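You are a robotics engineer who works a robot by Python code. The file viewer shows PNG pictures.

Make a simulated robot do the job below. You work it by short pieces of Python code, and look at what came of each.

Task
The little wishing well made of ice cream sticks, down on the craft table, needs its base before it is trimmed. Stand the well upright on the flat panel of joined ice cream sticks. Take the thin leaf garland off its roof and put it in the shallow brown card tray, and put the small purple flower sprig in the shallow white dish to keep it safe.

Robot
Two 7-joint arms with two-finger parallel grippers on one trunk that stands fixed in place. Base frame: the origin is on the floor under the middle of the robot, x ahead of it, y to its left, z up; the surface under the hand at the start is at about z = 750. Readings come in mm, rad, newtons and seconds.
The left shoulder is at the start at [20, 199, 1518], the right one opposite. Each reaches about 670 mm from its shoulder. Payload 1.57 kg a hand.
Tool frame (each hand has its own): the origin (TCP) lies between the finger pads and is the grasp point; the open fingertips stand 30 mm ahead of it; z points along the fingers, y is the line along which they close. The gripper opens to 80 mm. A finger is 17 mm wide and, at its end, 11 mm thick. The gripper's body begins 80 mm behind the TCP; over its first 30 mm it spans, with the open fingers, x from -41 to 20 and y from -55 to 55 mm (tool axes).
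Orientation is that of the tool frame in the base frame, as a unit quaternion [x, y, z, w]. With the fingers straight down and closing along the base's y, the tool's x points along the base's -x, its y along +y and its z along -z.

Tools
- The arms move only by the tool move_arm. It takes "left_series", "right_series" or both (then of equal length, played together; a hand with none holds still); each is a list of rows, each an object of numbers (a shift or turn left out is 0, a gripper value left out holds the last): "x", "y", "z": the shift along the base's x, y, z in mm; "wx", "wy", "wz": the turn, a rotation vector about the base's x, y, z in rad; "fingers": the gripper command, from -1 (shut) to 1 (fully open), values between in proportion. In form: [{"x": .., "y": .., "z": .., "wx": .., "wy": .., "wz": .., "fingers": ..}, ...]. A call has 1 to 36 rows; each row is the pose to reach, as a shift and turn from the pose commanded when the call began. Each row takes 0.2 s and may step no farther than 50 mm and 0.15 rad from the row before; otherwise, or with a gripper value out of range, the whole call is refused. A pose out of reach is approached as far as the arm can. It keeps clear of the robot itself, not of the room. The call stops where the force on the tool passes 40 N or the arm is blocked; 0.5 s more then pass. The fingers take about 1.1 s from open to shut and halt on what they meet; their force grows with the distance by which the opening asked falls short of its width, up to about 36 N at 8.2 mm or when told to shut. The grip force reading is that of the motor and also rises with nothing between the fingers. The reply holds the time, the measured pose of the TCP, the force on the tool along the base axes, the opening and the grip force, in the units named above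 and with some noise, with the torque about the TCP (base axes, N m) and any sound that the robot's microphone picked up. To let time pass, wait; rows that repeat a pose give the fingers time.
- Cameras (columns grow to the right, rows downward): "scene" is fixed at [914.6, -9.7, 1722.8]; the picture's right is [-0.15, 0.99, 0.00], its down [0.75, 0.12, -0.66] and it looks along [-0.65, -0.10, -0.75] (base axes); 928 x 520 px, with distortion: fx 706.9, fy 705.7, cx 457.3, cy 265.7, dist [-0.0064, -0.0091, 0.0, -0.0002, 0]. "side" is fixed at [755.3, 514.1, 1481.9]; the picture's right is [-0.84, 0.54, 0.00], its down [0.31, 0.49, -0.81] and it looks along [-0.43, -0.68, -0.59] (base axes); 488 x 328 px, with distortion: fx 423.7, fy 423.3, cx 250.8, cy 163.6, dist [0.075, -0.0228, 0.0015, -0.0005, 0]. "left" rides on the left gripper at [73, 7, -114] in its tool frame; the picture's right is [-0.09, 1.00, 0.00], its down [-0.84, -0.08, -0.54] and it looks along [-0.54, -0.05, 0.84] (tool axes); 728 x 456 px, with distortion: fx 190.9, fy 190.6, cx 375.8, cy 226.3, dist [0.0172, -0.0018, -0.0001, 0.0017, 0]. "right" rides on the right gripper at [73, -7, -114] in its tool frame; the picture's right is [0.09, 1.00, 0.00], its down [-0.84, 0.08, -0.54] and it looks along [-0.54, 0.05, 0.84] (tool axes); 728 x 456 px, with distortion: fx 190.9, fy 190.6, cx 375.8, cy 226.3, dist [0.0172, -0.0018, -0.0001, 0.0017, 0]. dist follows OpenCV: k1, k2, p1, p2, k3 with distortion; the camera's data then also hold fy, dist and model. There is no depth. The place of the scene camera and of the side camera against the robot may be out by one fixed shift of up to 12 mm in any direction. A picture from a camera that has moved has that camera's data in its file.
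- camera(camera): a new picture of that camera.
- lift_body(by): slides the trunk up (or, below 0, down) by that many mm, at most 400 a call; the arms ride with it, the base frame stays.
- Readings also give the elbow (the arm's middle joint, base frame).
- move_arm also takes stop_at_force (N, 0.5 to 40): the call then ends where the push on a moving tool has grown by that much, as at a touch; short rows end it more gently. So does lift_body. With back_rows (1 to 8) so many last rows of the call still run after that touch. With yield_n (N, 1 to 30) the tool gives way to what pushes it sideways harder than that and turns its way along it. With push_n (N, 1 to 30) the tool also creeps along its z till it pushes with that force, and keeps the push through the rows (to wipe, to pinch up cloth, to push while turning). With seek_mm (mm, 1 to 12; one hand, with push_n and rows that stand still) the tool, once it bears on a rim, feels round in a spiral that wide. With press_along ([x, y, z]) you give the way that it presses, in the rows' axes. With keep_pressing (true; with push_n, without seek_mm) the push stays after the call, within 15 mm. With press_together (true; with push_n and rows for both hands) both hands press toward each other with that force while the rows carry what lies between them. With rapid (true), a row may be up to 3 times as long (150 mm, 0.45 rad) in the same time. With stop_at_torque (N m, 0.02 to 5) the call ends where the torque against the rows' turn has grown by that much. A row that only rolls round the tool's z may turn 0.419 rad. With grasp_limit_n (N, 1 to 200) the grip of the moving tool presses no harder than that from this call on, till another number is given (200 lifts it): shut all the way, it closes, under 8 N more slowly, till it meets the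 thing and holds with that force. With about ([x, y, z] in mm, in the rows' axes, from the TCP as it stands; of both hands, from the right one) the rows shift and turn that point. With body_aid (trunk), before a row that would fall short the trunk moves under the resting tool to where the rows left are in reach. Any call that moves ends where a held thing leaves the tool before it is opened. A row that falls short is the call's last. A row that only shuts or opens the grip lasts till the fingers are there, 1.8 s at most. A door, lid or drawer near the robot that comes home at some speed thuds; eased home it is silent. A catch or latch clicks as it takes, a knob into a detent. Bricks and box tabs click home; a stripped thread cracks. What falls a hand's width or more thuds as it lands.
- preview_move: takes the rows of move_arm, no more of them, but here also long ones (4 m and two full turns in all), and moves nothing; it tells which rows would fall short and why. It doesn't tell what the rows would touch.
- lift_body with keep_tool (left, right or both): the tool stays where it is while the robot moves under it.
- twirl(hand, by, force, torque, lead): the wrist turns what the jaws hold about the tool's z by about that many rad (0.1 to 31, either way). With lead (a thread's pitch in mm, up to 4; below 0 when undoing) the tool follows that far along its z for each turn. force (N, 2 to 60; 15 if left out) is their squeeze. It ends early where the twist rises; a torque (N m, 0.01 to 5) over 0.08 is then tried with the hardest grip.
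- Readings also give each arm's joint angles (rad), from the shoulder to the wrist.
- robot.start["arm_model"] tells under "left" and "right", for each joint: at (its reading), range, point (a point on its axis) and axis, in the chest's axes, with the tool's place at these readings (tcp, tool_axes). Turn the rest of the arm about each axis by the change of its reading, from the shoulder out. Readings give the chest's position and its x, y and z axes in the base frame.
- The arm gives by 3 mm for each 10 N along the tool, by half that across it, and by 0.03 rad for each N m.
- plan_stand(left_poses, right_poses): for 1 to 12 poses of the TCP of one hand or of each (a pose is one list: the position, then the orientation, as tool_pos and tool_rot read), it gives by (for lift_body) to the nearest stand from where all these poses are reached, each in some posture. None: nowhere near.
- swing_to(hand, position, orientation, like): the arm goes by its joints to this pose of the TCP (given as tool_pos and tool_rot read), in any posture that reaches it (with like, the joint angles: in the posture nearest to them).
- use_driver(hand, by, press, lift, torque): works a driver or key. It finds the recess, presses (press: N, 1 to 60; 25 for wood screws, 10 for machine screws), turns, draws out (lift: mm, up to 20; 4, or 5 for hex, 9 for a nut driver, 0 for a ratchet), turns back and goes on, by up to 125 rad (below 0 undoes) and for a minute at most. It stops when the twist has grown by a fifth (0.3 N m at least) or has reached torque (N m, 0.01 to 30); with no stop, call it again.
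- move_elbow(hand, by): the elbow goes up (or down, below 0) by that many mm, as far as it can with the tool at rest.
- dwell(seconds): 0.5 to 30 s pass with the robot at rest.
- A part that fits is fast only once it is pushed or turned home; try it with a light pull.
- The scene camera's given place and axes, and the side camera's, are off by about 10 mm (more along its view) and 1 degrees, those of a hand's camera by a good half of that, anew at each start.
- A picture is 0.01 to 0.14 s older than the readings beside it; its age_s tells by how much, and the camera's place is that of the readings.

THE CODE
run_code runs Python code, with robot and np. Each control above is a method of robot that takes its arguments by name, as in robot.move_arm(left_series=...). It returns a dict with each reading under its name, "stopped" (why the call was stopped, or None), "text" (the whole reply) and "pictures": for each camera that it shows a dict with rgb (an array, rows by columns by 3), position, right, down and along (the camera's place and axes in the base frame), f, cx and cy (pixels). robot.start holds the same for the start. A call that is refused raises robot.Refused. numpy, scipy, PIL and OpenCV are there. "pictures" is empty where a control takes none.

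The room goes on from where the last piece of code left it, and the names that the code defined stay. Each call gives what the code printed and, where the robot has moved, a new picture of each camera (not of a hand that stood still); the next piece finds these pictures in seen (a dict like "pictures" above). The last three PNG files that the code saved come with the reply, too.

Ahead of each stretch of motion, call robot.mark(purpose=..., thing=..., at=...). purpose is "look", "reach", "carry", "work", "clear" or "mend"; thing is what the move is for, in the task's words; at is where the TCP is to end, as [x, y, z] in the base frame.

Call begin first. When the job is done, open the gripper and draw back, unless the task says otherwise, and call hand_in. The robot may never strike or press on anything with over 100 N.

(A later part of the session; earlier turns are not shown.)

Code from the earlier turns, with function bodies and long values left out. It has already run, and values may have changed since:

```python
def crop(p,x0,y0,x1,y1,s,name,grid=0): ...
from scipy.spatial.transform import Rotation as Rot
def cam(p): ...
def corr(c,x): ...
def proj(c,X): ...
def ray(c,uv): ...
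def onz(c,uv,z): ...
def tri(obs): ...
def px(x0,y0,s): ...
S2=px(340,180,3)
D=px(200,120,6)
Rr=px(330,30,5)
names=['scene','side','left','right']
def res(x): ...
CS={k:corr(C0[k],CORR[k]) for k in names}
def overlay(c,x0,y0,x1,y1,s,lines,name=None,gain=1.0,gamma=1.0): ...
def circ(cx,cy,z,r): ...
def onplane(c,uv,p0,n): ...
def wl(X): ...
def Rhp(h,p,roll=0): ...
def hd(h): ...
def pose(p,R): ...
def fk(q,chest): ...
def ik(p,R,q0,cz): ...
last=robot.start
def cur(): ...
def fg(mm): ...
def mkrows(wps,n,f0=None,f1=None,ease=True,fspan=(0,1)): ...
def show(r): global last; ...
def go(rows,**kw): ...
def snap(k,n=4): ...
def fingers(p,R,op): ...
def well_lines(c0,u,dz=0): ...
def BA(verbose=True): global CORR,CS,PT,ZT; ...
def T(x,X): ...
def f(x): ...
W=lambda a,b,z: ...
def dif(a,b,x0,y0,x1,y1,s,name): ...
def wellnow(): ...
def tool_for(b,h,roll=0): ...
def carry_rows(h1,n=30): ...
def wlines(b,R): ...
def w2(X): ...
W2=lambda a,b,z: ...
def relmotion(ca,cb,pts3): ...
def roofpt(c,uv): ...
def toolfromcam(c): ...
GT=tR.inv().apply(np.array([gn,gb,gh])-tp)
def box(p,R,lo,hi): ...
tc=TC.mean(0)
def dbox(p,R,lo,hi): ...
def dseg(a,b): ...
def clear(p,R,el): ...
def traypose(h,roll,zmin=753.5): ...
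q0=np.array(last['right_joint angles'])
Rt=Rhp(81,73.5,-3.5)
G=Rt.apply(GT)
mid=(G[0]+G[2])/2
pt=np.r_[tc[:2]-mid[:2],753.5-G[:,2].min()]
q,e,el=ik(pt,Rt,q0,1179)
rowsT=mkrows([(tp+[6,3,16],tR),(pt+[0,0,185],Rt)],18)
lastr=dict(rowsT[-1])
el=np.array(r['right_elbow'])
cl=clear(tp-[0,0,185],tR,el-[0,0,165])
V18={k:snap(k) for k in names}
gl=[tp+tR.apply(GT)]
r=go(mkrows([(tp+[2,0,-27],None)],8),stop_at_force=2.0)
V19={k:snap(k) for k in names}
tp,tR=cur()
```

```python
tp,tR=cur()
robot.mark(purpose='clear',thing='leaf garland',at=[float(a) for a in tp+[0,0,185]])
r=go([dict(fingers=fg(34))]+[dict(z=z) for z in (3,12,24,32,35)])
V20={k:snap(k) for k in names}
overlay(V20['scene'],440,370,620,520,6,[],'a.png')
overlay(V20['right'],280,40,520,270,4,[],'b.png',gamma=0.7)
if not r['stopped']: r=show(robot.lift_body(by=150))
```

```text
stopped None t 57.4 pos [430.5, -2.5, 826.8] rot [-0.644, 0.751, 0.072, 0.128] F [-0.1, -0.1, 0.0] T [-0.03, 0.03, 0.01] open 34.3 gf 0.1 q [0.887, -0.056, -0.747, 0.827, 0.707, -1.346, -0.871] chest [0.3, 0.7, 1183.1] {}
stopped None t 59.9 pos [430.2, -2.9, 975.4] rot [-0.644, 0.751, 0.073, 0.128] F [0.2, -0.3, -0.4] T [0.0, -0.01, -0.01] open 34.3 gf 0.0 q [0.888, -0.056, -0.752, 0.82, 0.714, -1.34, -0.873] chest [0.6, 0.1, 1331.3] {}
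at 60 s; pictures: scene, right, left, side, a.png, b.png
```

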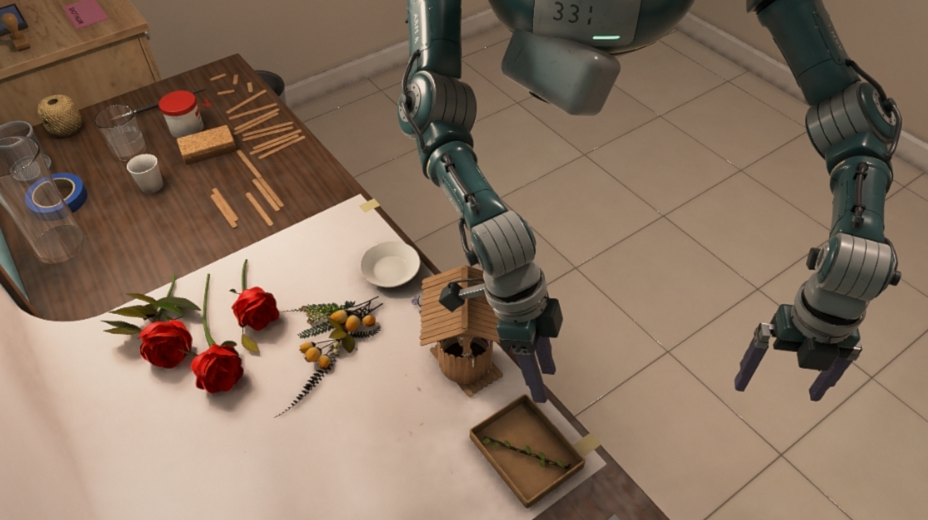

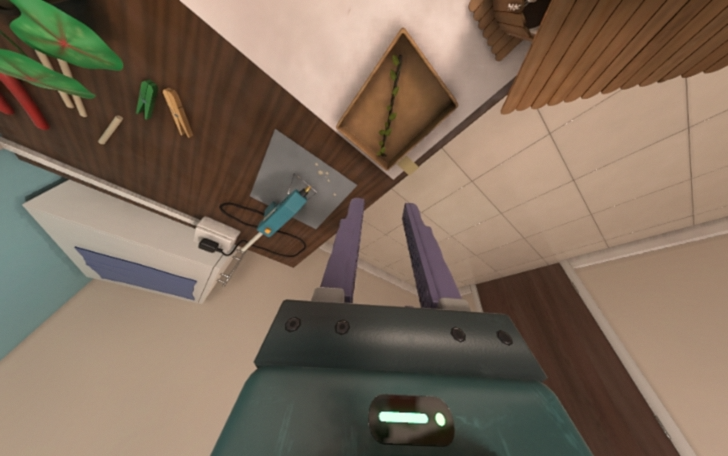

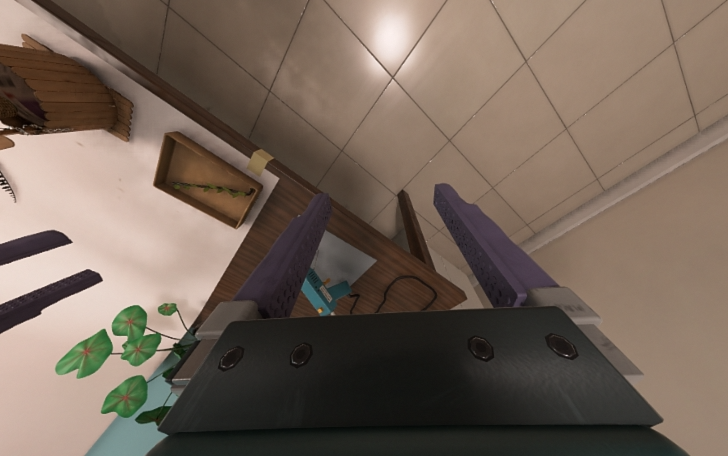

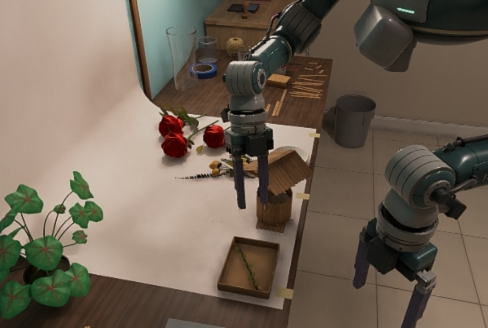

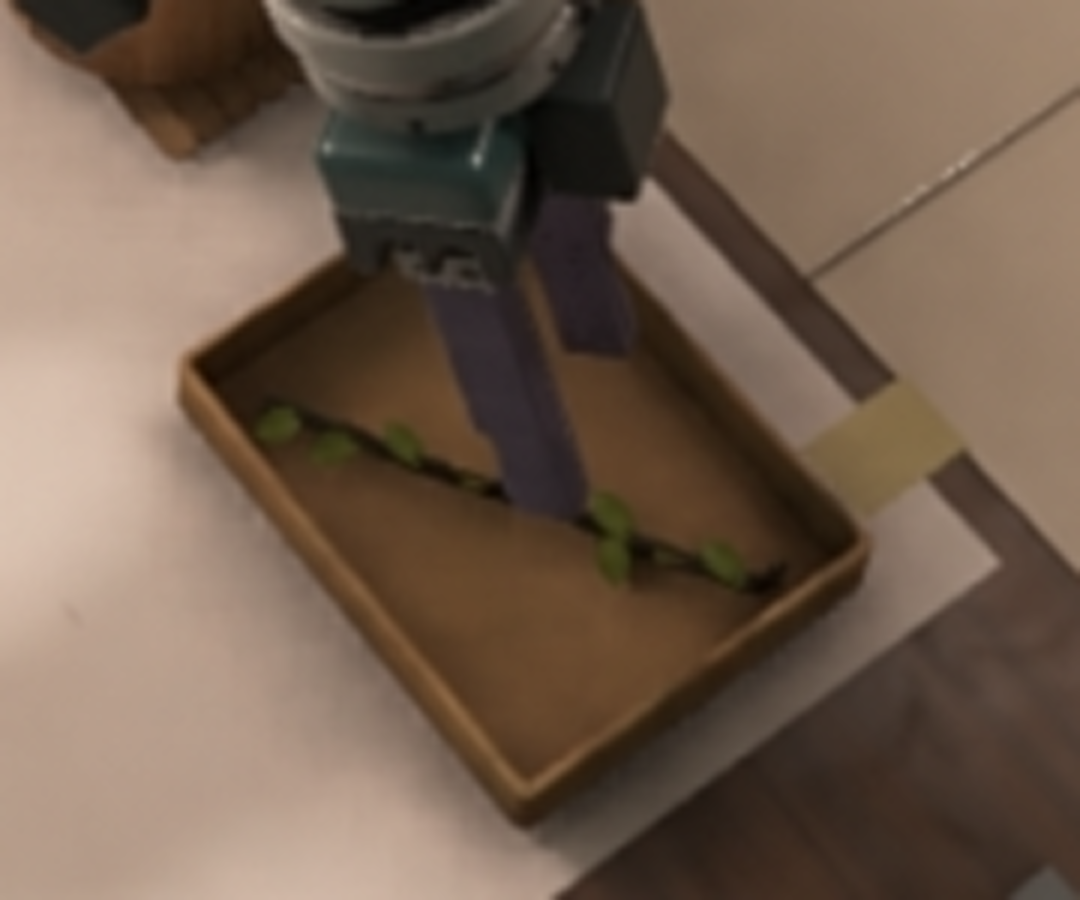

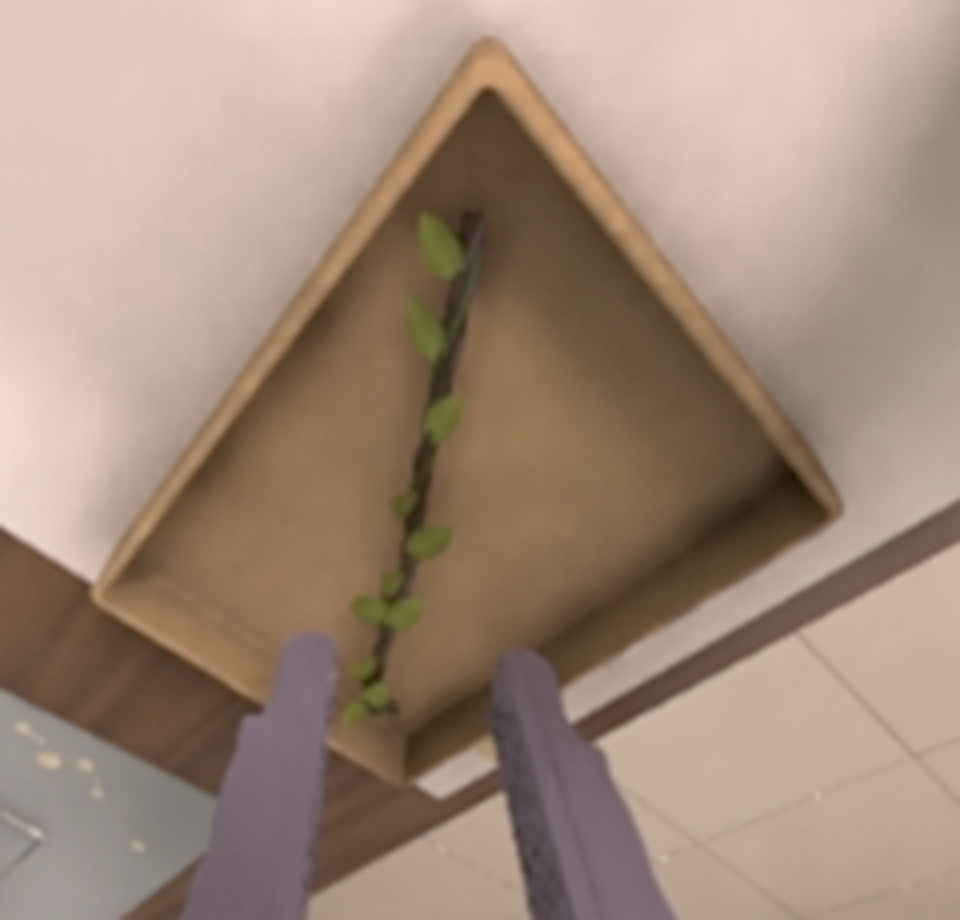

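```python
SP={}
for nm,o in dict(end=dict(scene=(419,295.5),right=(403.6,118),left=(97,23.3)),head=dict(scene=(423.5,311.5),right=(407.5,136.5),left=(117.5,47),side=(281.3,183.3),r12=(324,23)),
  b=dict(scene=(414.5,301),right=(400.7,124.5),left=(99.5,33)),c=dict(scene=(425,304),right=(409.3,128.5),left=(111,36))).items():
    SP[nm],e=tri([(CS[k],np.array(q)) for k,q in o.items()]); print(nm,SP[nm],e)
dc,_=tri([(CS['scene'],S2(152,253)),(CS['side'],D(538,220)),(CS['right'],Rr(242,277))]); print('dish',dc)
Rs=Rhp(24,79); zs_=Rs.apply([0,0,1]); tipS=np.array([193.,-209.5,753.]); ps_=tipS-30*zs_
preS=ps_-35*zs_
tp,tR=cur()
rowsS=mkrows([(np.array([300,-135,982.]),Rhp(52,78)),(np.array([190,-218,945.]),Rhp(27,79)),(ps_-105*zs_,Rs),(preS,Rs)],22)
print(robot.preview_move(right_series=rowsS)['text'])
q=np.array(last['right_joint angles'])
for rw in rowsS:
    p=tp+[rw['x'],rw['y'],rw['z']]; R=Rot.from_rotvec([rw['wx'],rw['wy'],rw['wz']])*tR
    q,e,el=ik(p,R,q,1331); print(p,q.round(2).tolist(),round(e,1),clear(p,R,el))
print(clear(ps_,Rs,el))
```

```text
end [ 164.3 -223.   750.2] [ 0.1  0.4  0.1 -0.1 -0.2 -0. ]
head [ 201.1 -207.1  756.1] [ 0.2 -0.1  0.4  1.  -0.2  0.9 -0.3  0.4  0.  -0.8]
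b [ 177.5 -228.1  751.5] [ 0.2 -0.1 -0.3  0.1  0.   0. ]
c [ 183.4 -207.9  753.5] [ 0.3  0.2 -0.3  0.1 -0.1 -0.1]
dish [ 113.8 -285.7  769.4]
every row is in reach
[428.6  -4.7 975.6] [0.88, -0.04, -0.75, 0.87, 0.71, -1.36, -0.85] 0.0 {'cam': 135, 'body': 139, 'fing': 91, 'wrist': 157, 'fore': 214}
[424.  -10.2 976.3] [0.84, -0.01, -0.75, 0.95, 0.7, -1.39, -0.81] 0.0 {'cam': 134, 'body': 137, 'fing': 86, 'wrist': 154, 'fore': 213}
[416.3 -19.1 977.4] [0.8, 0.04, -0.75, 1.07, 0.69, -1.44, -0.75] 0.0 {'cam': 134, 'body': 134, 'fing': 79, 'wrist': 150, 'fore': 211}
[405.6 -31.1 978.6] [0.74, 0.1, -0.74, 1.2, 0.68, -1.49, -0.67] 0.0 {'cam': 136, 'body': 131, 'fing': 69, 'wrist': 146, 'fore': 208}
[392.2 -45.9 979.8] [0.68, 0.16, -0.72, 1.35, 0.67, -1.54, -0.59] 0.0 {'cam': 141, 'body': 129, 'fing': 58, 'wrist': 143, 'fore': 204}
[376.1 -62.9 980.8] [0.61, 0.23, -0.69, 1.5, 0.66, -1.59, -0.51] 0.0 {'cam': 146, 'body': 128, 'fing': 47, 'wrist': 140, 'fore': 202}
[357.5 -81.7 981.5] [0.53, 0.3, -0.66, 1.64, 0.65, -1.64, -0.42] 0.0 {'cam': 151, 'body': 128, 'fing': 35, 'wrist': 140, 'fore': 202}
[ 336.9 -101.6  981.9] [0.44, 0.37, -0.62, 1.79, 0.64, -1.69, -0.33] 0.0 {'cam': 155, 'body': 129, 'fing': 26, 'wrist': 142, 'fore': 204}
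[ 314.6 -122.1  982. ] [0.34, 0.44, -0.57, 1.92, 0.64, -1.72, -0.24] 0.0 {'cam': 160, 'body': 130, 'fing': 26, 'wrist': 144, 'fore': 209}
[ 290.6 -143.2  981.7] [0.23, 0.51, -0.51, 2.06, 0.63, -1.74, -0.15] 0.0 {'cam': 164, 'body': 131, 'fing': 25, 'wrist': 146, 'fore': 216}
[ 262.8 -167.5  977.5] [0.07, 0.59, -0.43, 2.19, 0.62, -1.71, -0.07] 0.0 {'cam': 166, 'body': 132, 'fing': 27, 'wrist': 147, 'fore': 223}
[ 234.1 -191.4  969.5] [-0.13, 0.67, -0.32, 2.28, 0.6, -1.65, -0.01] 0.0 {'cam': 172, 'body': 130, 'fing': 30, 'wrist': 147, 'fore': 224}
[ 208.9 -209.6  958.5] [-0.31, 0.7, -0.23, 2.33, 0.56, -1.56, 0.05] 0.0 {'cam': 178, 'body': 125, 'fing': 38, 'wrist': 148, 'fore': 223}
[ 190.8 -217.9  945.8] [-0.44, 0.69, -0.19, 2.34, 0.49, -1.49, 0.11] 0.0 {'cam': 179, 'body': 118, 'fing': 46, 'wrist': 145, 'fore': 218}
[ 178.1 -219.3  924. ] [-0.52, 0.67, -0.2, 2.29, 0.43, -1.39, 0.11] 0.0 {'cam': 171, 'body': 104, 'fing': 49, 'wrist': 134, 'fore': 204}
[ 170.2 -219.9  895.3] [-0.54, 0.63, -0.23, 2.18, 0.37, -1.27, 0.09] 0.0 {'cam': 159, 'body': 86, 'fing': 59, 'wrist': 117, 'fore': 184}
[ 169.7 -219.7  872.3] [-0.52, 0.6, -0.26, 2.08, 0.34, -1.19, 0.07] 0.0 {'cam': 147, 'body': 73, 'fing': 64, 'wrist': 101, 'fore': 166}
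[ 171.5 -218.6  853.1] [-0.49, 0.57, -0.29, 1.98, 0.32, -1.13, 0.05] 0.0 {'cam': 136, 'body': 62, 'fing': 66, 'wrist': 87, 'fore': 151}
[ 174.6 -217.1  837.5] [-0.45, 0.54, -0.32, 1.89, 0.31, -1.08, 0.03] 0.0 {'cam': 127, 'body': 53, 'fing': 65, 'wrist': 75, 'fore': 138}
[ 178.  -215.8  826.1] [-0.42, 0.51, -0.33, 1.82, 0.31, -1.05, 0.02] 0.0 {'cam': 119, 'body': 44, 'fing': 64, 'wrist': 66, 'fore': 128}
[ 180.7 -214.9  819.2] [-0.4, 0.5, -0.34, 1.77, 0.31, -1.03, 0.01] 0.0 {'cam': 114, 'body': 39, 'fing': 63, 'wrist': 60, 'fore': 121}
[ 181.7 -214.5  816.8] [-0.39, 0.49, -0.35, 1.76, 0.31, -1.02, 0.0] 0.0 {'cam': 113, 'body': 37, 'fing': 62, 'wrist': 58, 'fore': 119}
{'cam': 103, 'body': 31, 'fing': 64, 'wrist': 38, 'fore': 91}
at 60 s; pictures: scene, side
```

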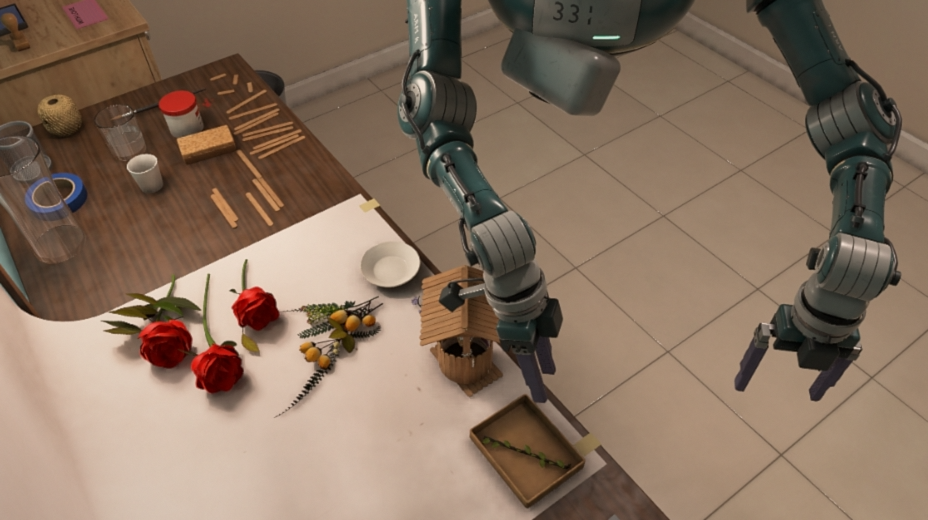

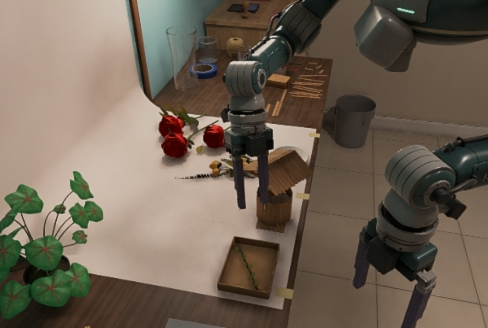

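```python
robot.mark(purpose='reach',thing='purple flower sprig',at=[float(a) for a in ps_])
rowsS=mkrows([(np.array([300,-135,988.]),Rhp(52,78)),(np.array([192,-216,948.]),Rhp(27,79)),(np.array([180,-216,890.]),Rs),(ps_-25*zs_,Rs)],21)
r=go(rowsS)
V21={k:snap(k) for k in ('right','scene','side')}
tp,tR=cur(); fl=fingers(tp,tR,last['right_opening'])
crop(V21['right'],335,150,435,240,10,'a.png',10)
overlay(V21['right'],335,150,435,240,10,[[p] for p in SP.values()]+fingers(ps_,Rs,34),'b.png');
```

```text
stopped None t 64.4 pos [184.7, -213.2, 807.2] rot [-0.207, 0.974, 0.021, 0.094] F [0.0, 0.8, 0.0] T [-0.02, -0.03, -0.04] open 34.3 gf 0.1 q [-0.344, 0.511, -0.412, 1.688, 0.309, -0.972, 0.04] chest [0.6, 0.1, 1331.7] {}
at 64 s; pictures: scene, right, side, a.png, b.png
```

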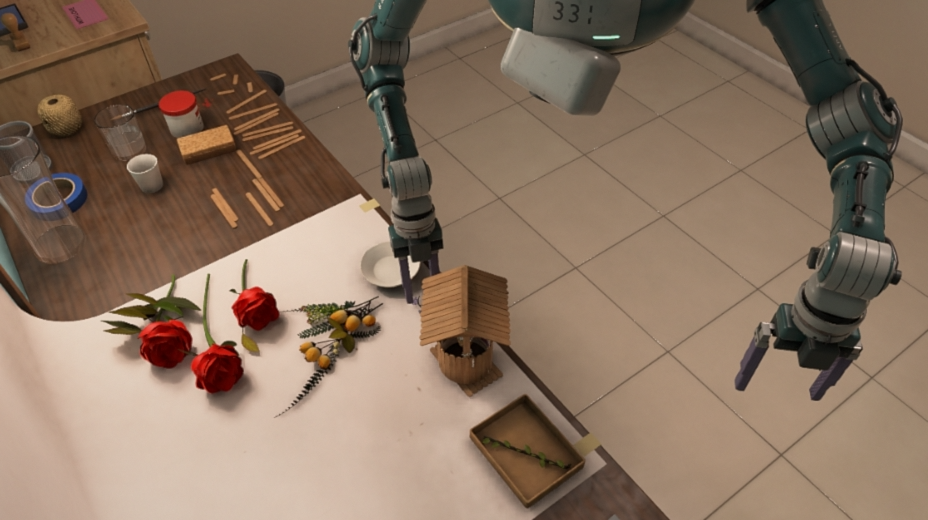

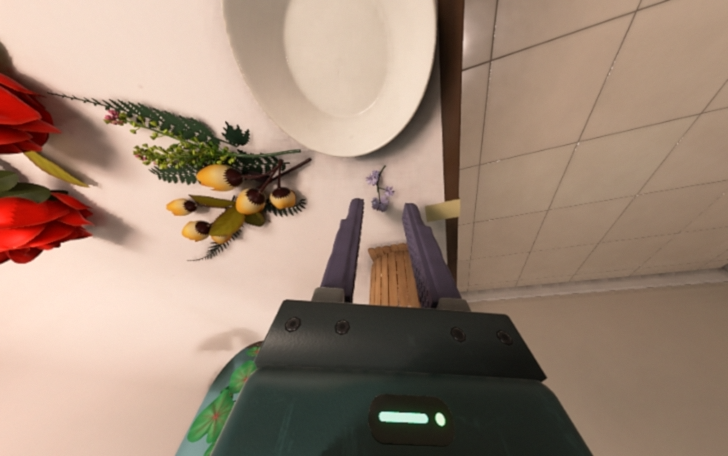

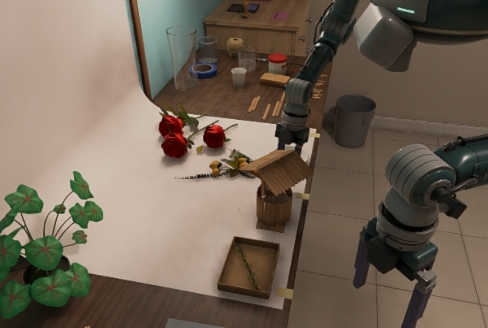

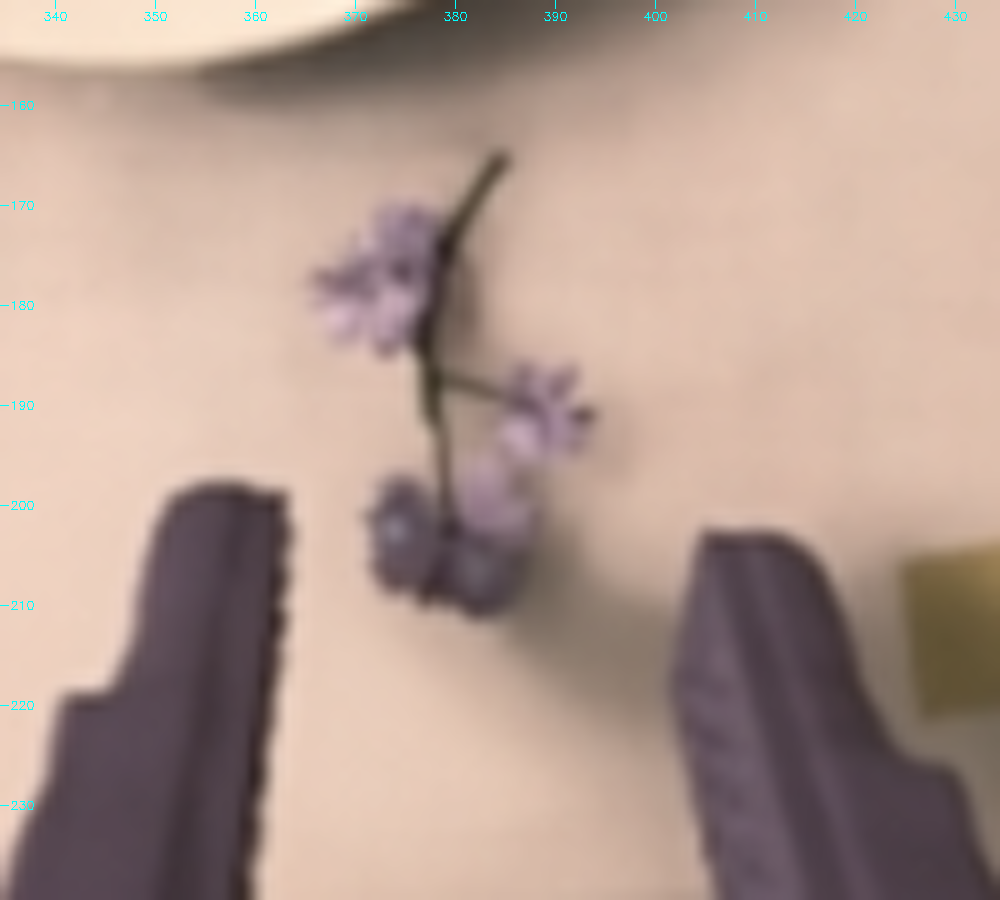

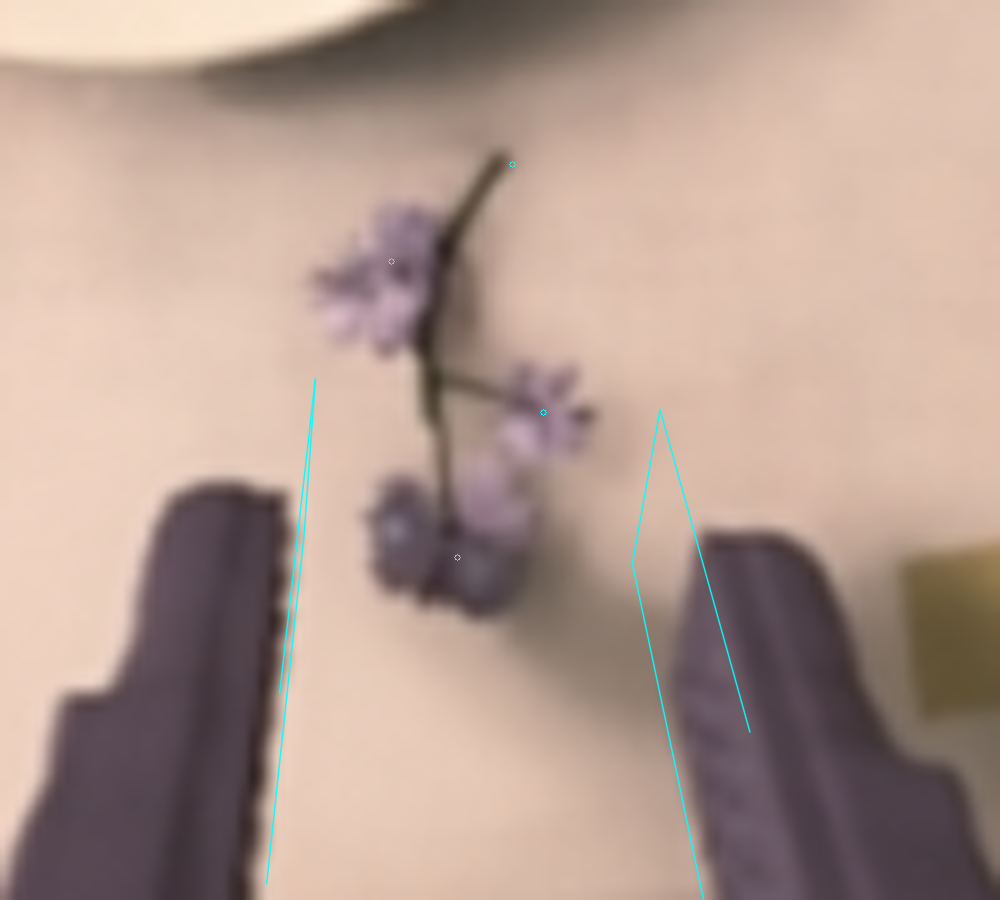

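```python
tipS=np.array([193.,-209.5,753.4])+2*hd(24); ps_=tipS-30*zs_
robot.mark(purpose='reach',thing='purple flower sprig',at=[float(a) for a in ps_])
r=go(mkrows([(ps_,Rs)],7),stop_at_force=2.0)
V22={k:snap(k) for k in ('right',)}
tp,tR=cur(); print([f[2] for f in fingers(tp,tR,34)])
crop(V22['right'],335,160,435,250,10,'a.png',10)
```

```text
stopped None t 66.0 pos [187.7, -211.1, 783.3] rot [-0.207, 0.974, 0.021, 0.094] F [0.3, -0.6, 0.2] T [0.01, -0.02, 0.01] open 34.3 gf 0.0 q [-0.279, 0.459, -0.442, 1.522, 0.307, -0.888, 0.003] chest [0.6, 0.1, 1331.7] {}
[array([ 192.2, -227.6,  752.2]), array([ 178.4, -196.6,  752.3])]
at 66 s; pictures: scene, right, side, a.png
```

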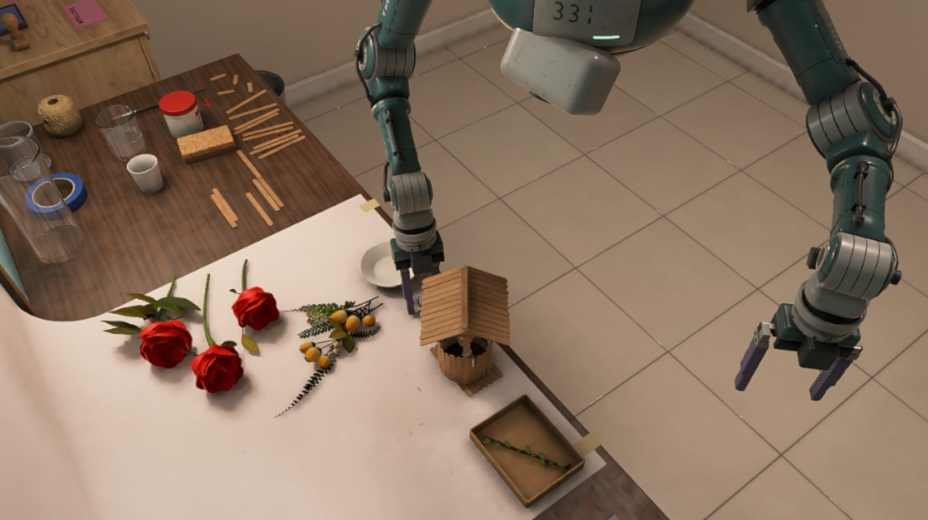

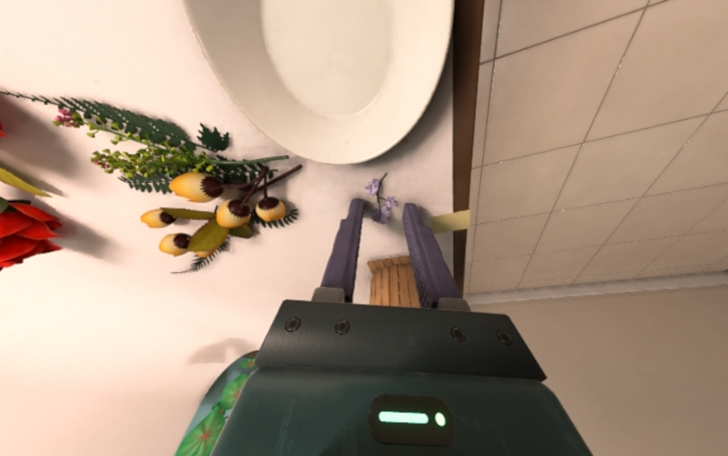

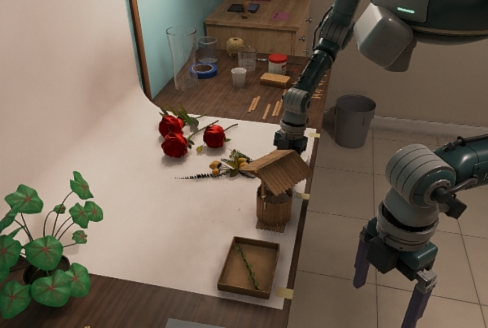

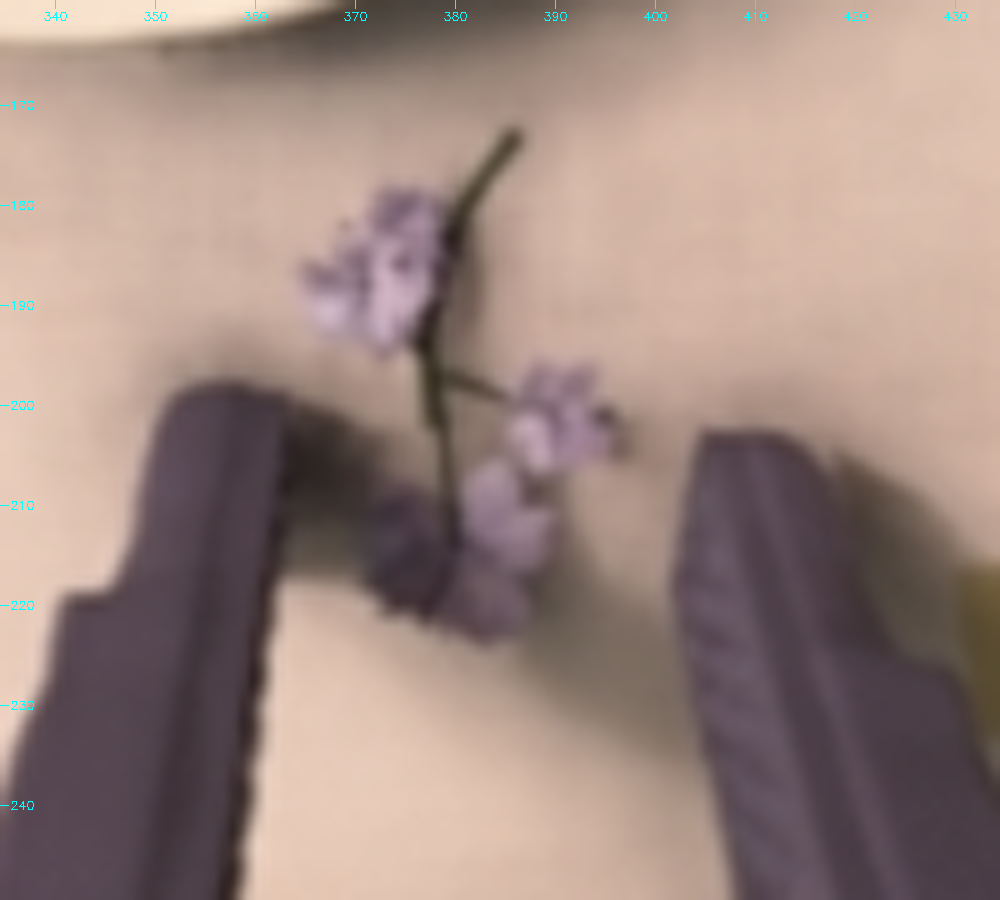

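```python
r=go([dict(fingers=-1)],grasp_limit_n=12)
V23={k:snap(k) for k in ('right',)}
crop(V23['right'],335,160,435,250,10,'a.png',10)
```

```text
stopped None t 68.4 pos [187.3, -211.0, 782.9] rot [-0.206, 0.974, 0.017, 0.093] F [0.0, -0.8, -0.8] T [-0.03, -0.02, 0.02] open 12.8 gf 8.1 q [-0.281, 0.457, -0.442, 1.522, 0.297, -0.888, 0.009] chest [0.6, 0.1, 1331.7] {}
at 68 s; pictures: scene, right, side, a.png
```

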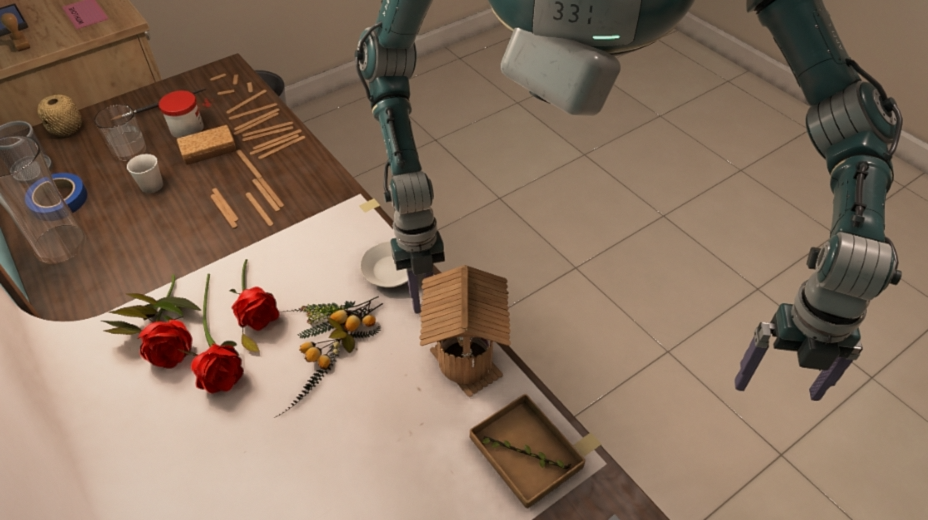

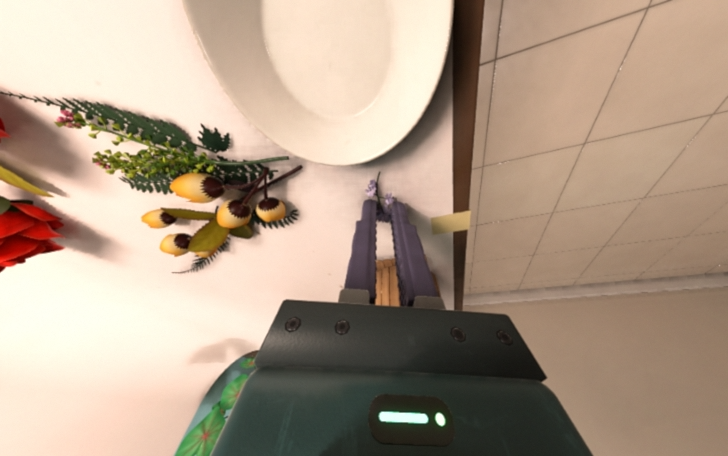

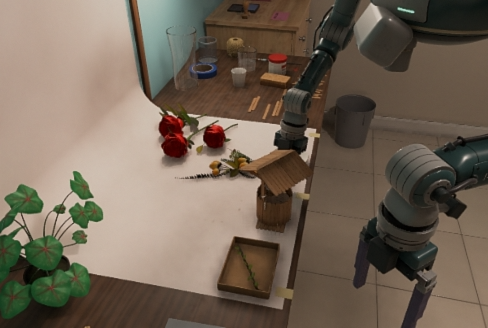

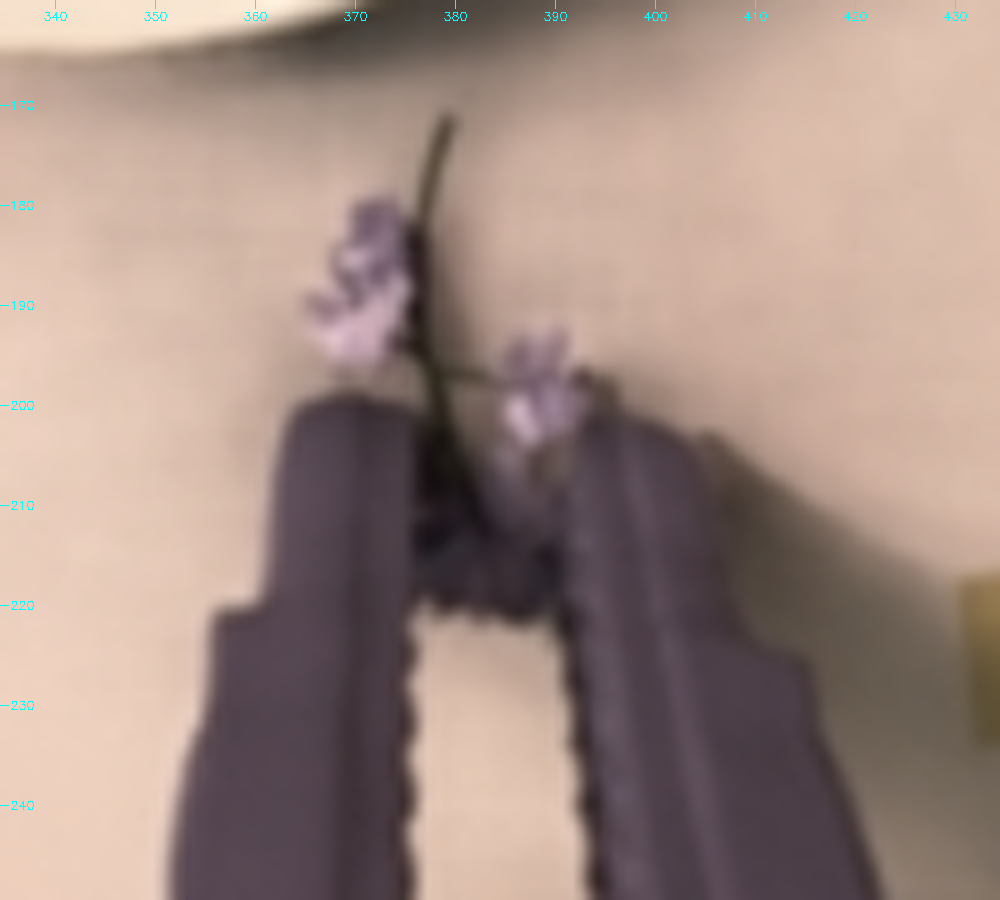

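```python
r=show(robot.dwell(seconds=1.0))
tp,tR=cur(); SG=tp.copy()
smid=np.array([184.5,-217.,0])
pd=tp+np.r_[dc[:2]-smid[:2],5.0]
robot.mark(purpose='carry',thing='purple flower sprig',at=[float(a) for a in pd])
if r['right_finger_force']>4 and r['right_opening']>4:
    r=go(mkrows([(tp+[-6,-5,32],None)],5))
V24={k:snap(k) for k in ('right',)}
crop(V24['right'],335,160,435,250,10,'a.png',10)
overlay(V24['right'],180,0,500,260,3,[circ(dc[0],dc[1],dc[2],54),circ(dc[0],dc[1],753,32)],'b.png');
```

```text
stopped None t 69.4 pos [187.3, -211.0, 782.9] rot [-0.206, 0.974, 0.017, 0.093] F [0.1, -0.3, -0.8] T [0.01, 0.01, 0.0] open 8.3 gf 15.6 q [-0.281, 0.456, -0.442, 1.522, 0.297, -0.888, 0.009] chest [0.6, 0.1, 1331.7] {}
stopped None t 70.6 pos [183.9, -215.6, 815.1] rot [-0.208, 0.974, 0.017, 0.093] F [1.0, -0.3, -0.4] T [0.02, 0.02, -0.01] open 7.8 gf 13.9 q [-0.361, 0.529, -0.401, 1.73, 0.309, -0.995, 0.051] chest [0.6, 0.1, 1331.7] {}
at 71 s; pictures: scene, right, side, a.png, b.png
```

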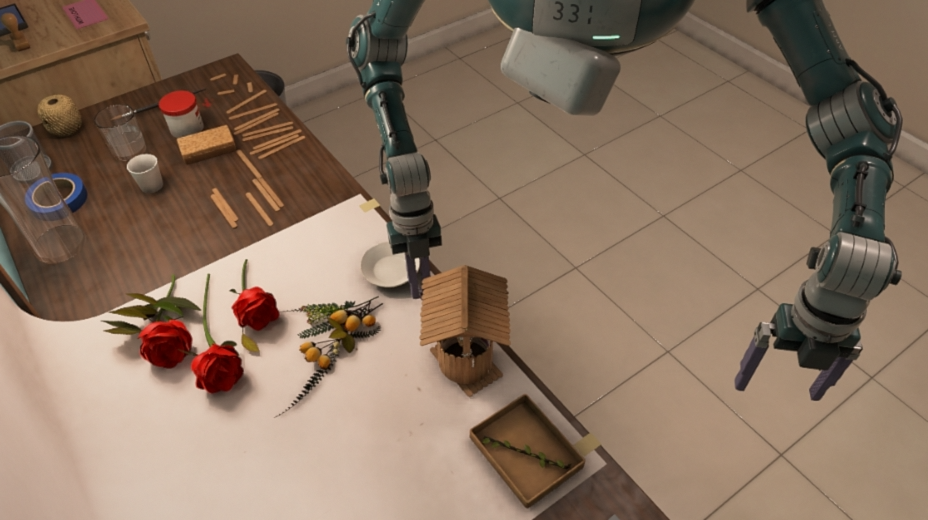

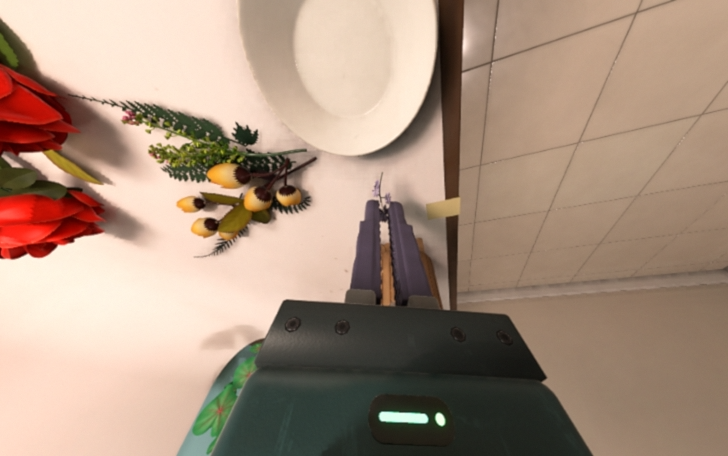

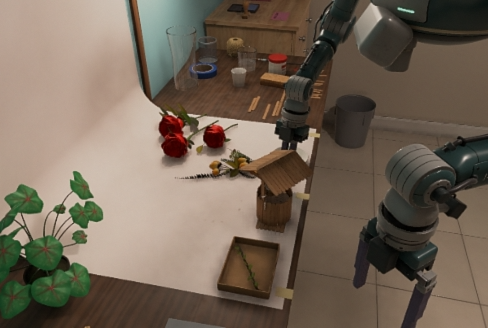

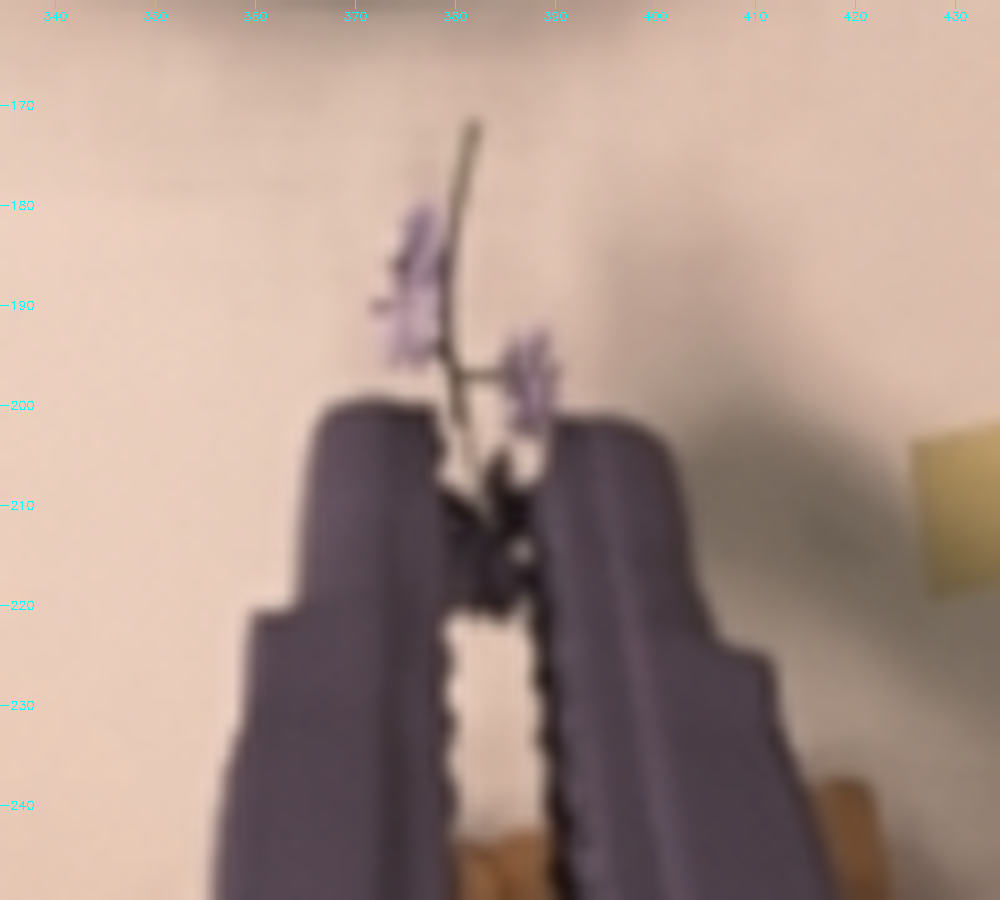

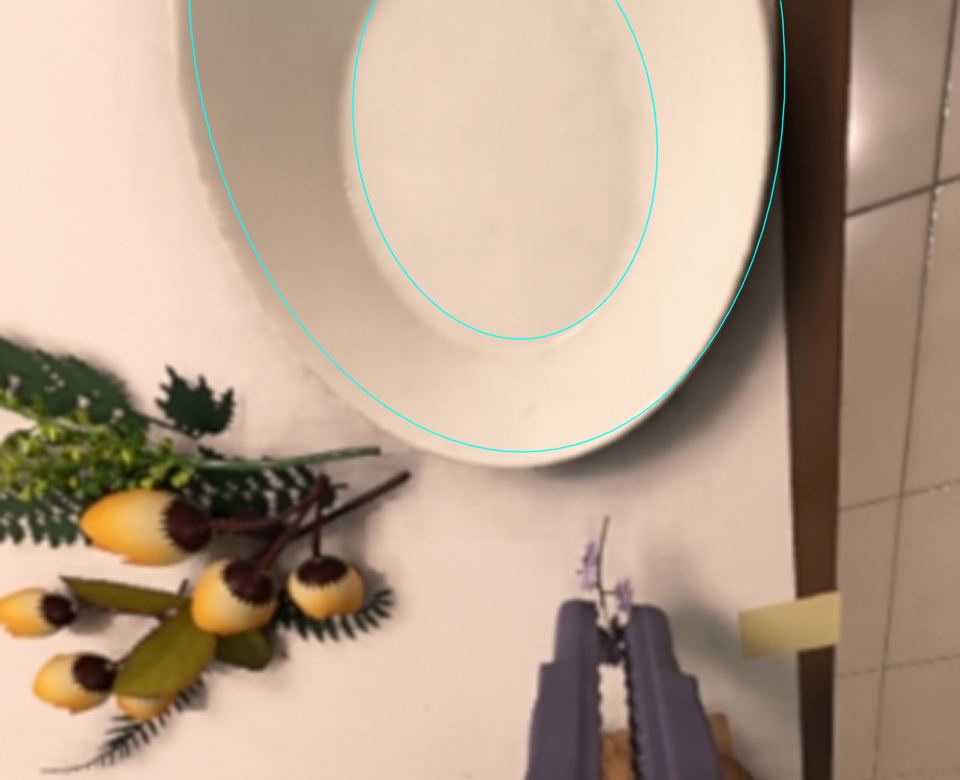

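```python
pd2=pd+[3,-1.5,0]; pd2[2]=789.0
robot.mark(purpose='carry',thing='purple flower sprig',at=[float(a) for a in pd2])
r=go(mkrows([(np.r_[pd2[:2]+[22,22],815],None),(np.r_[pd2[:2]+[2,2],803],None),(pd2,None)],11))
V25={k:snap(k) for k in ('right','scene','side')}
crop(V25['right'],305,120,465,260,6,'a.png',10)
crop(V25['scene'],350,225,430,300,11,'b.png',10)
crop(V25['side'],262,130,318,180,15,'c.png',10)
```

```text
stopped None t 73.1 pos [119.9, -281.6, 790.0] rot [-0.206, 0.974, 0.017, 0.094] F [-0.1, 2.9, 8.2] T [0.06, -0.03, 0.0] open 7.8 gf 13.2 q [-0.571, 0.689, -0.342, 1.616, 0.447, -0.656, -0.03] chest [0.1, 0.5, 1332.7] {}
at 73 s; pictures: scene, right, side, a.png, b.png, c.png
```

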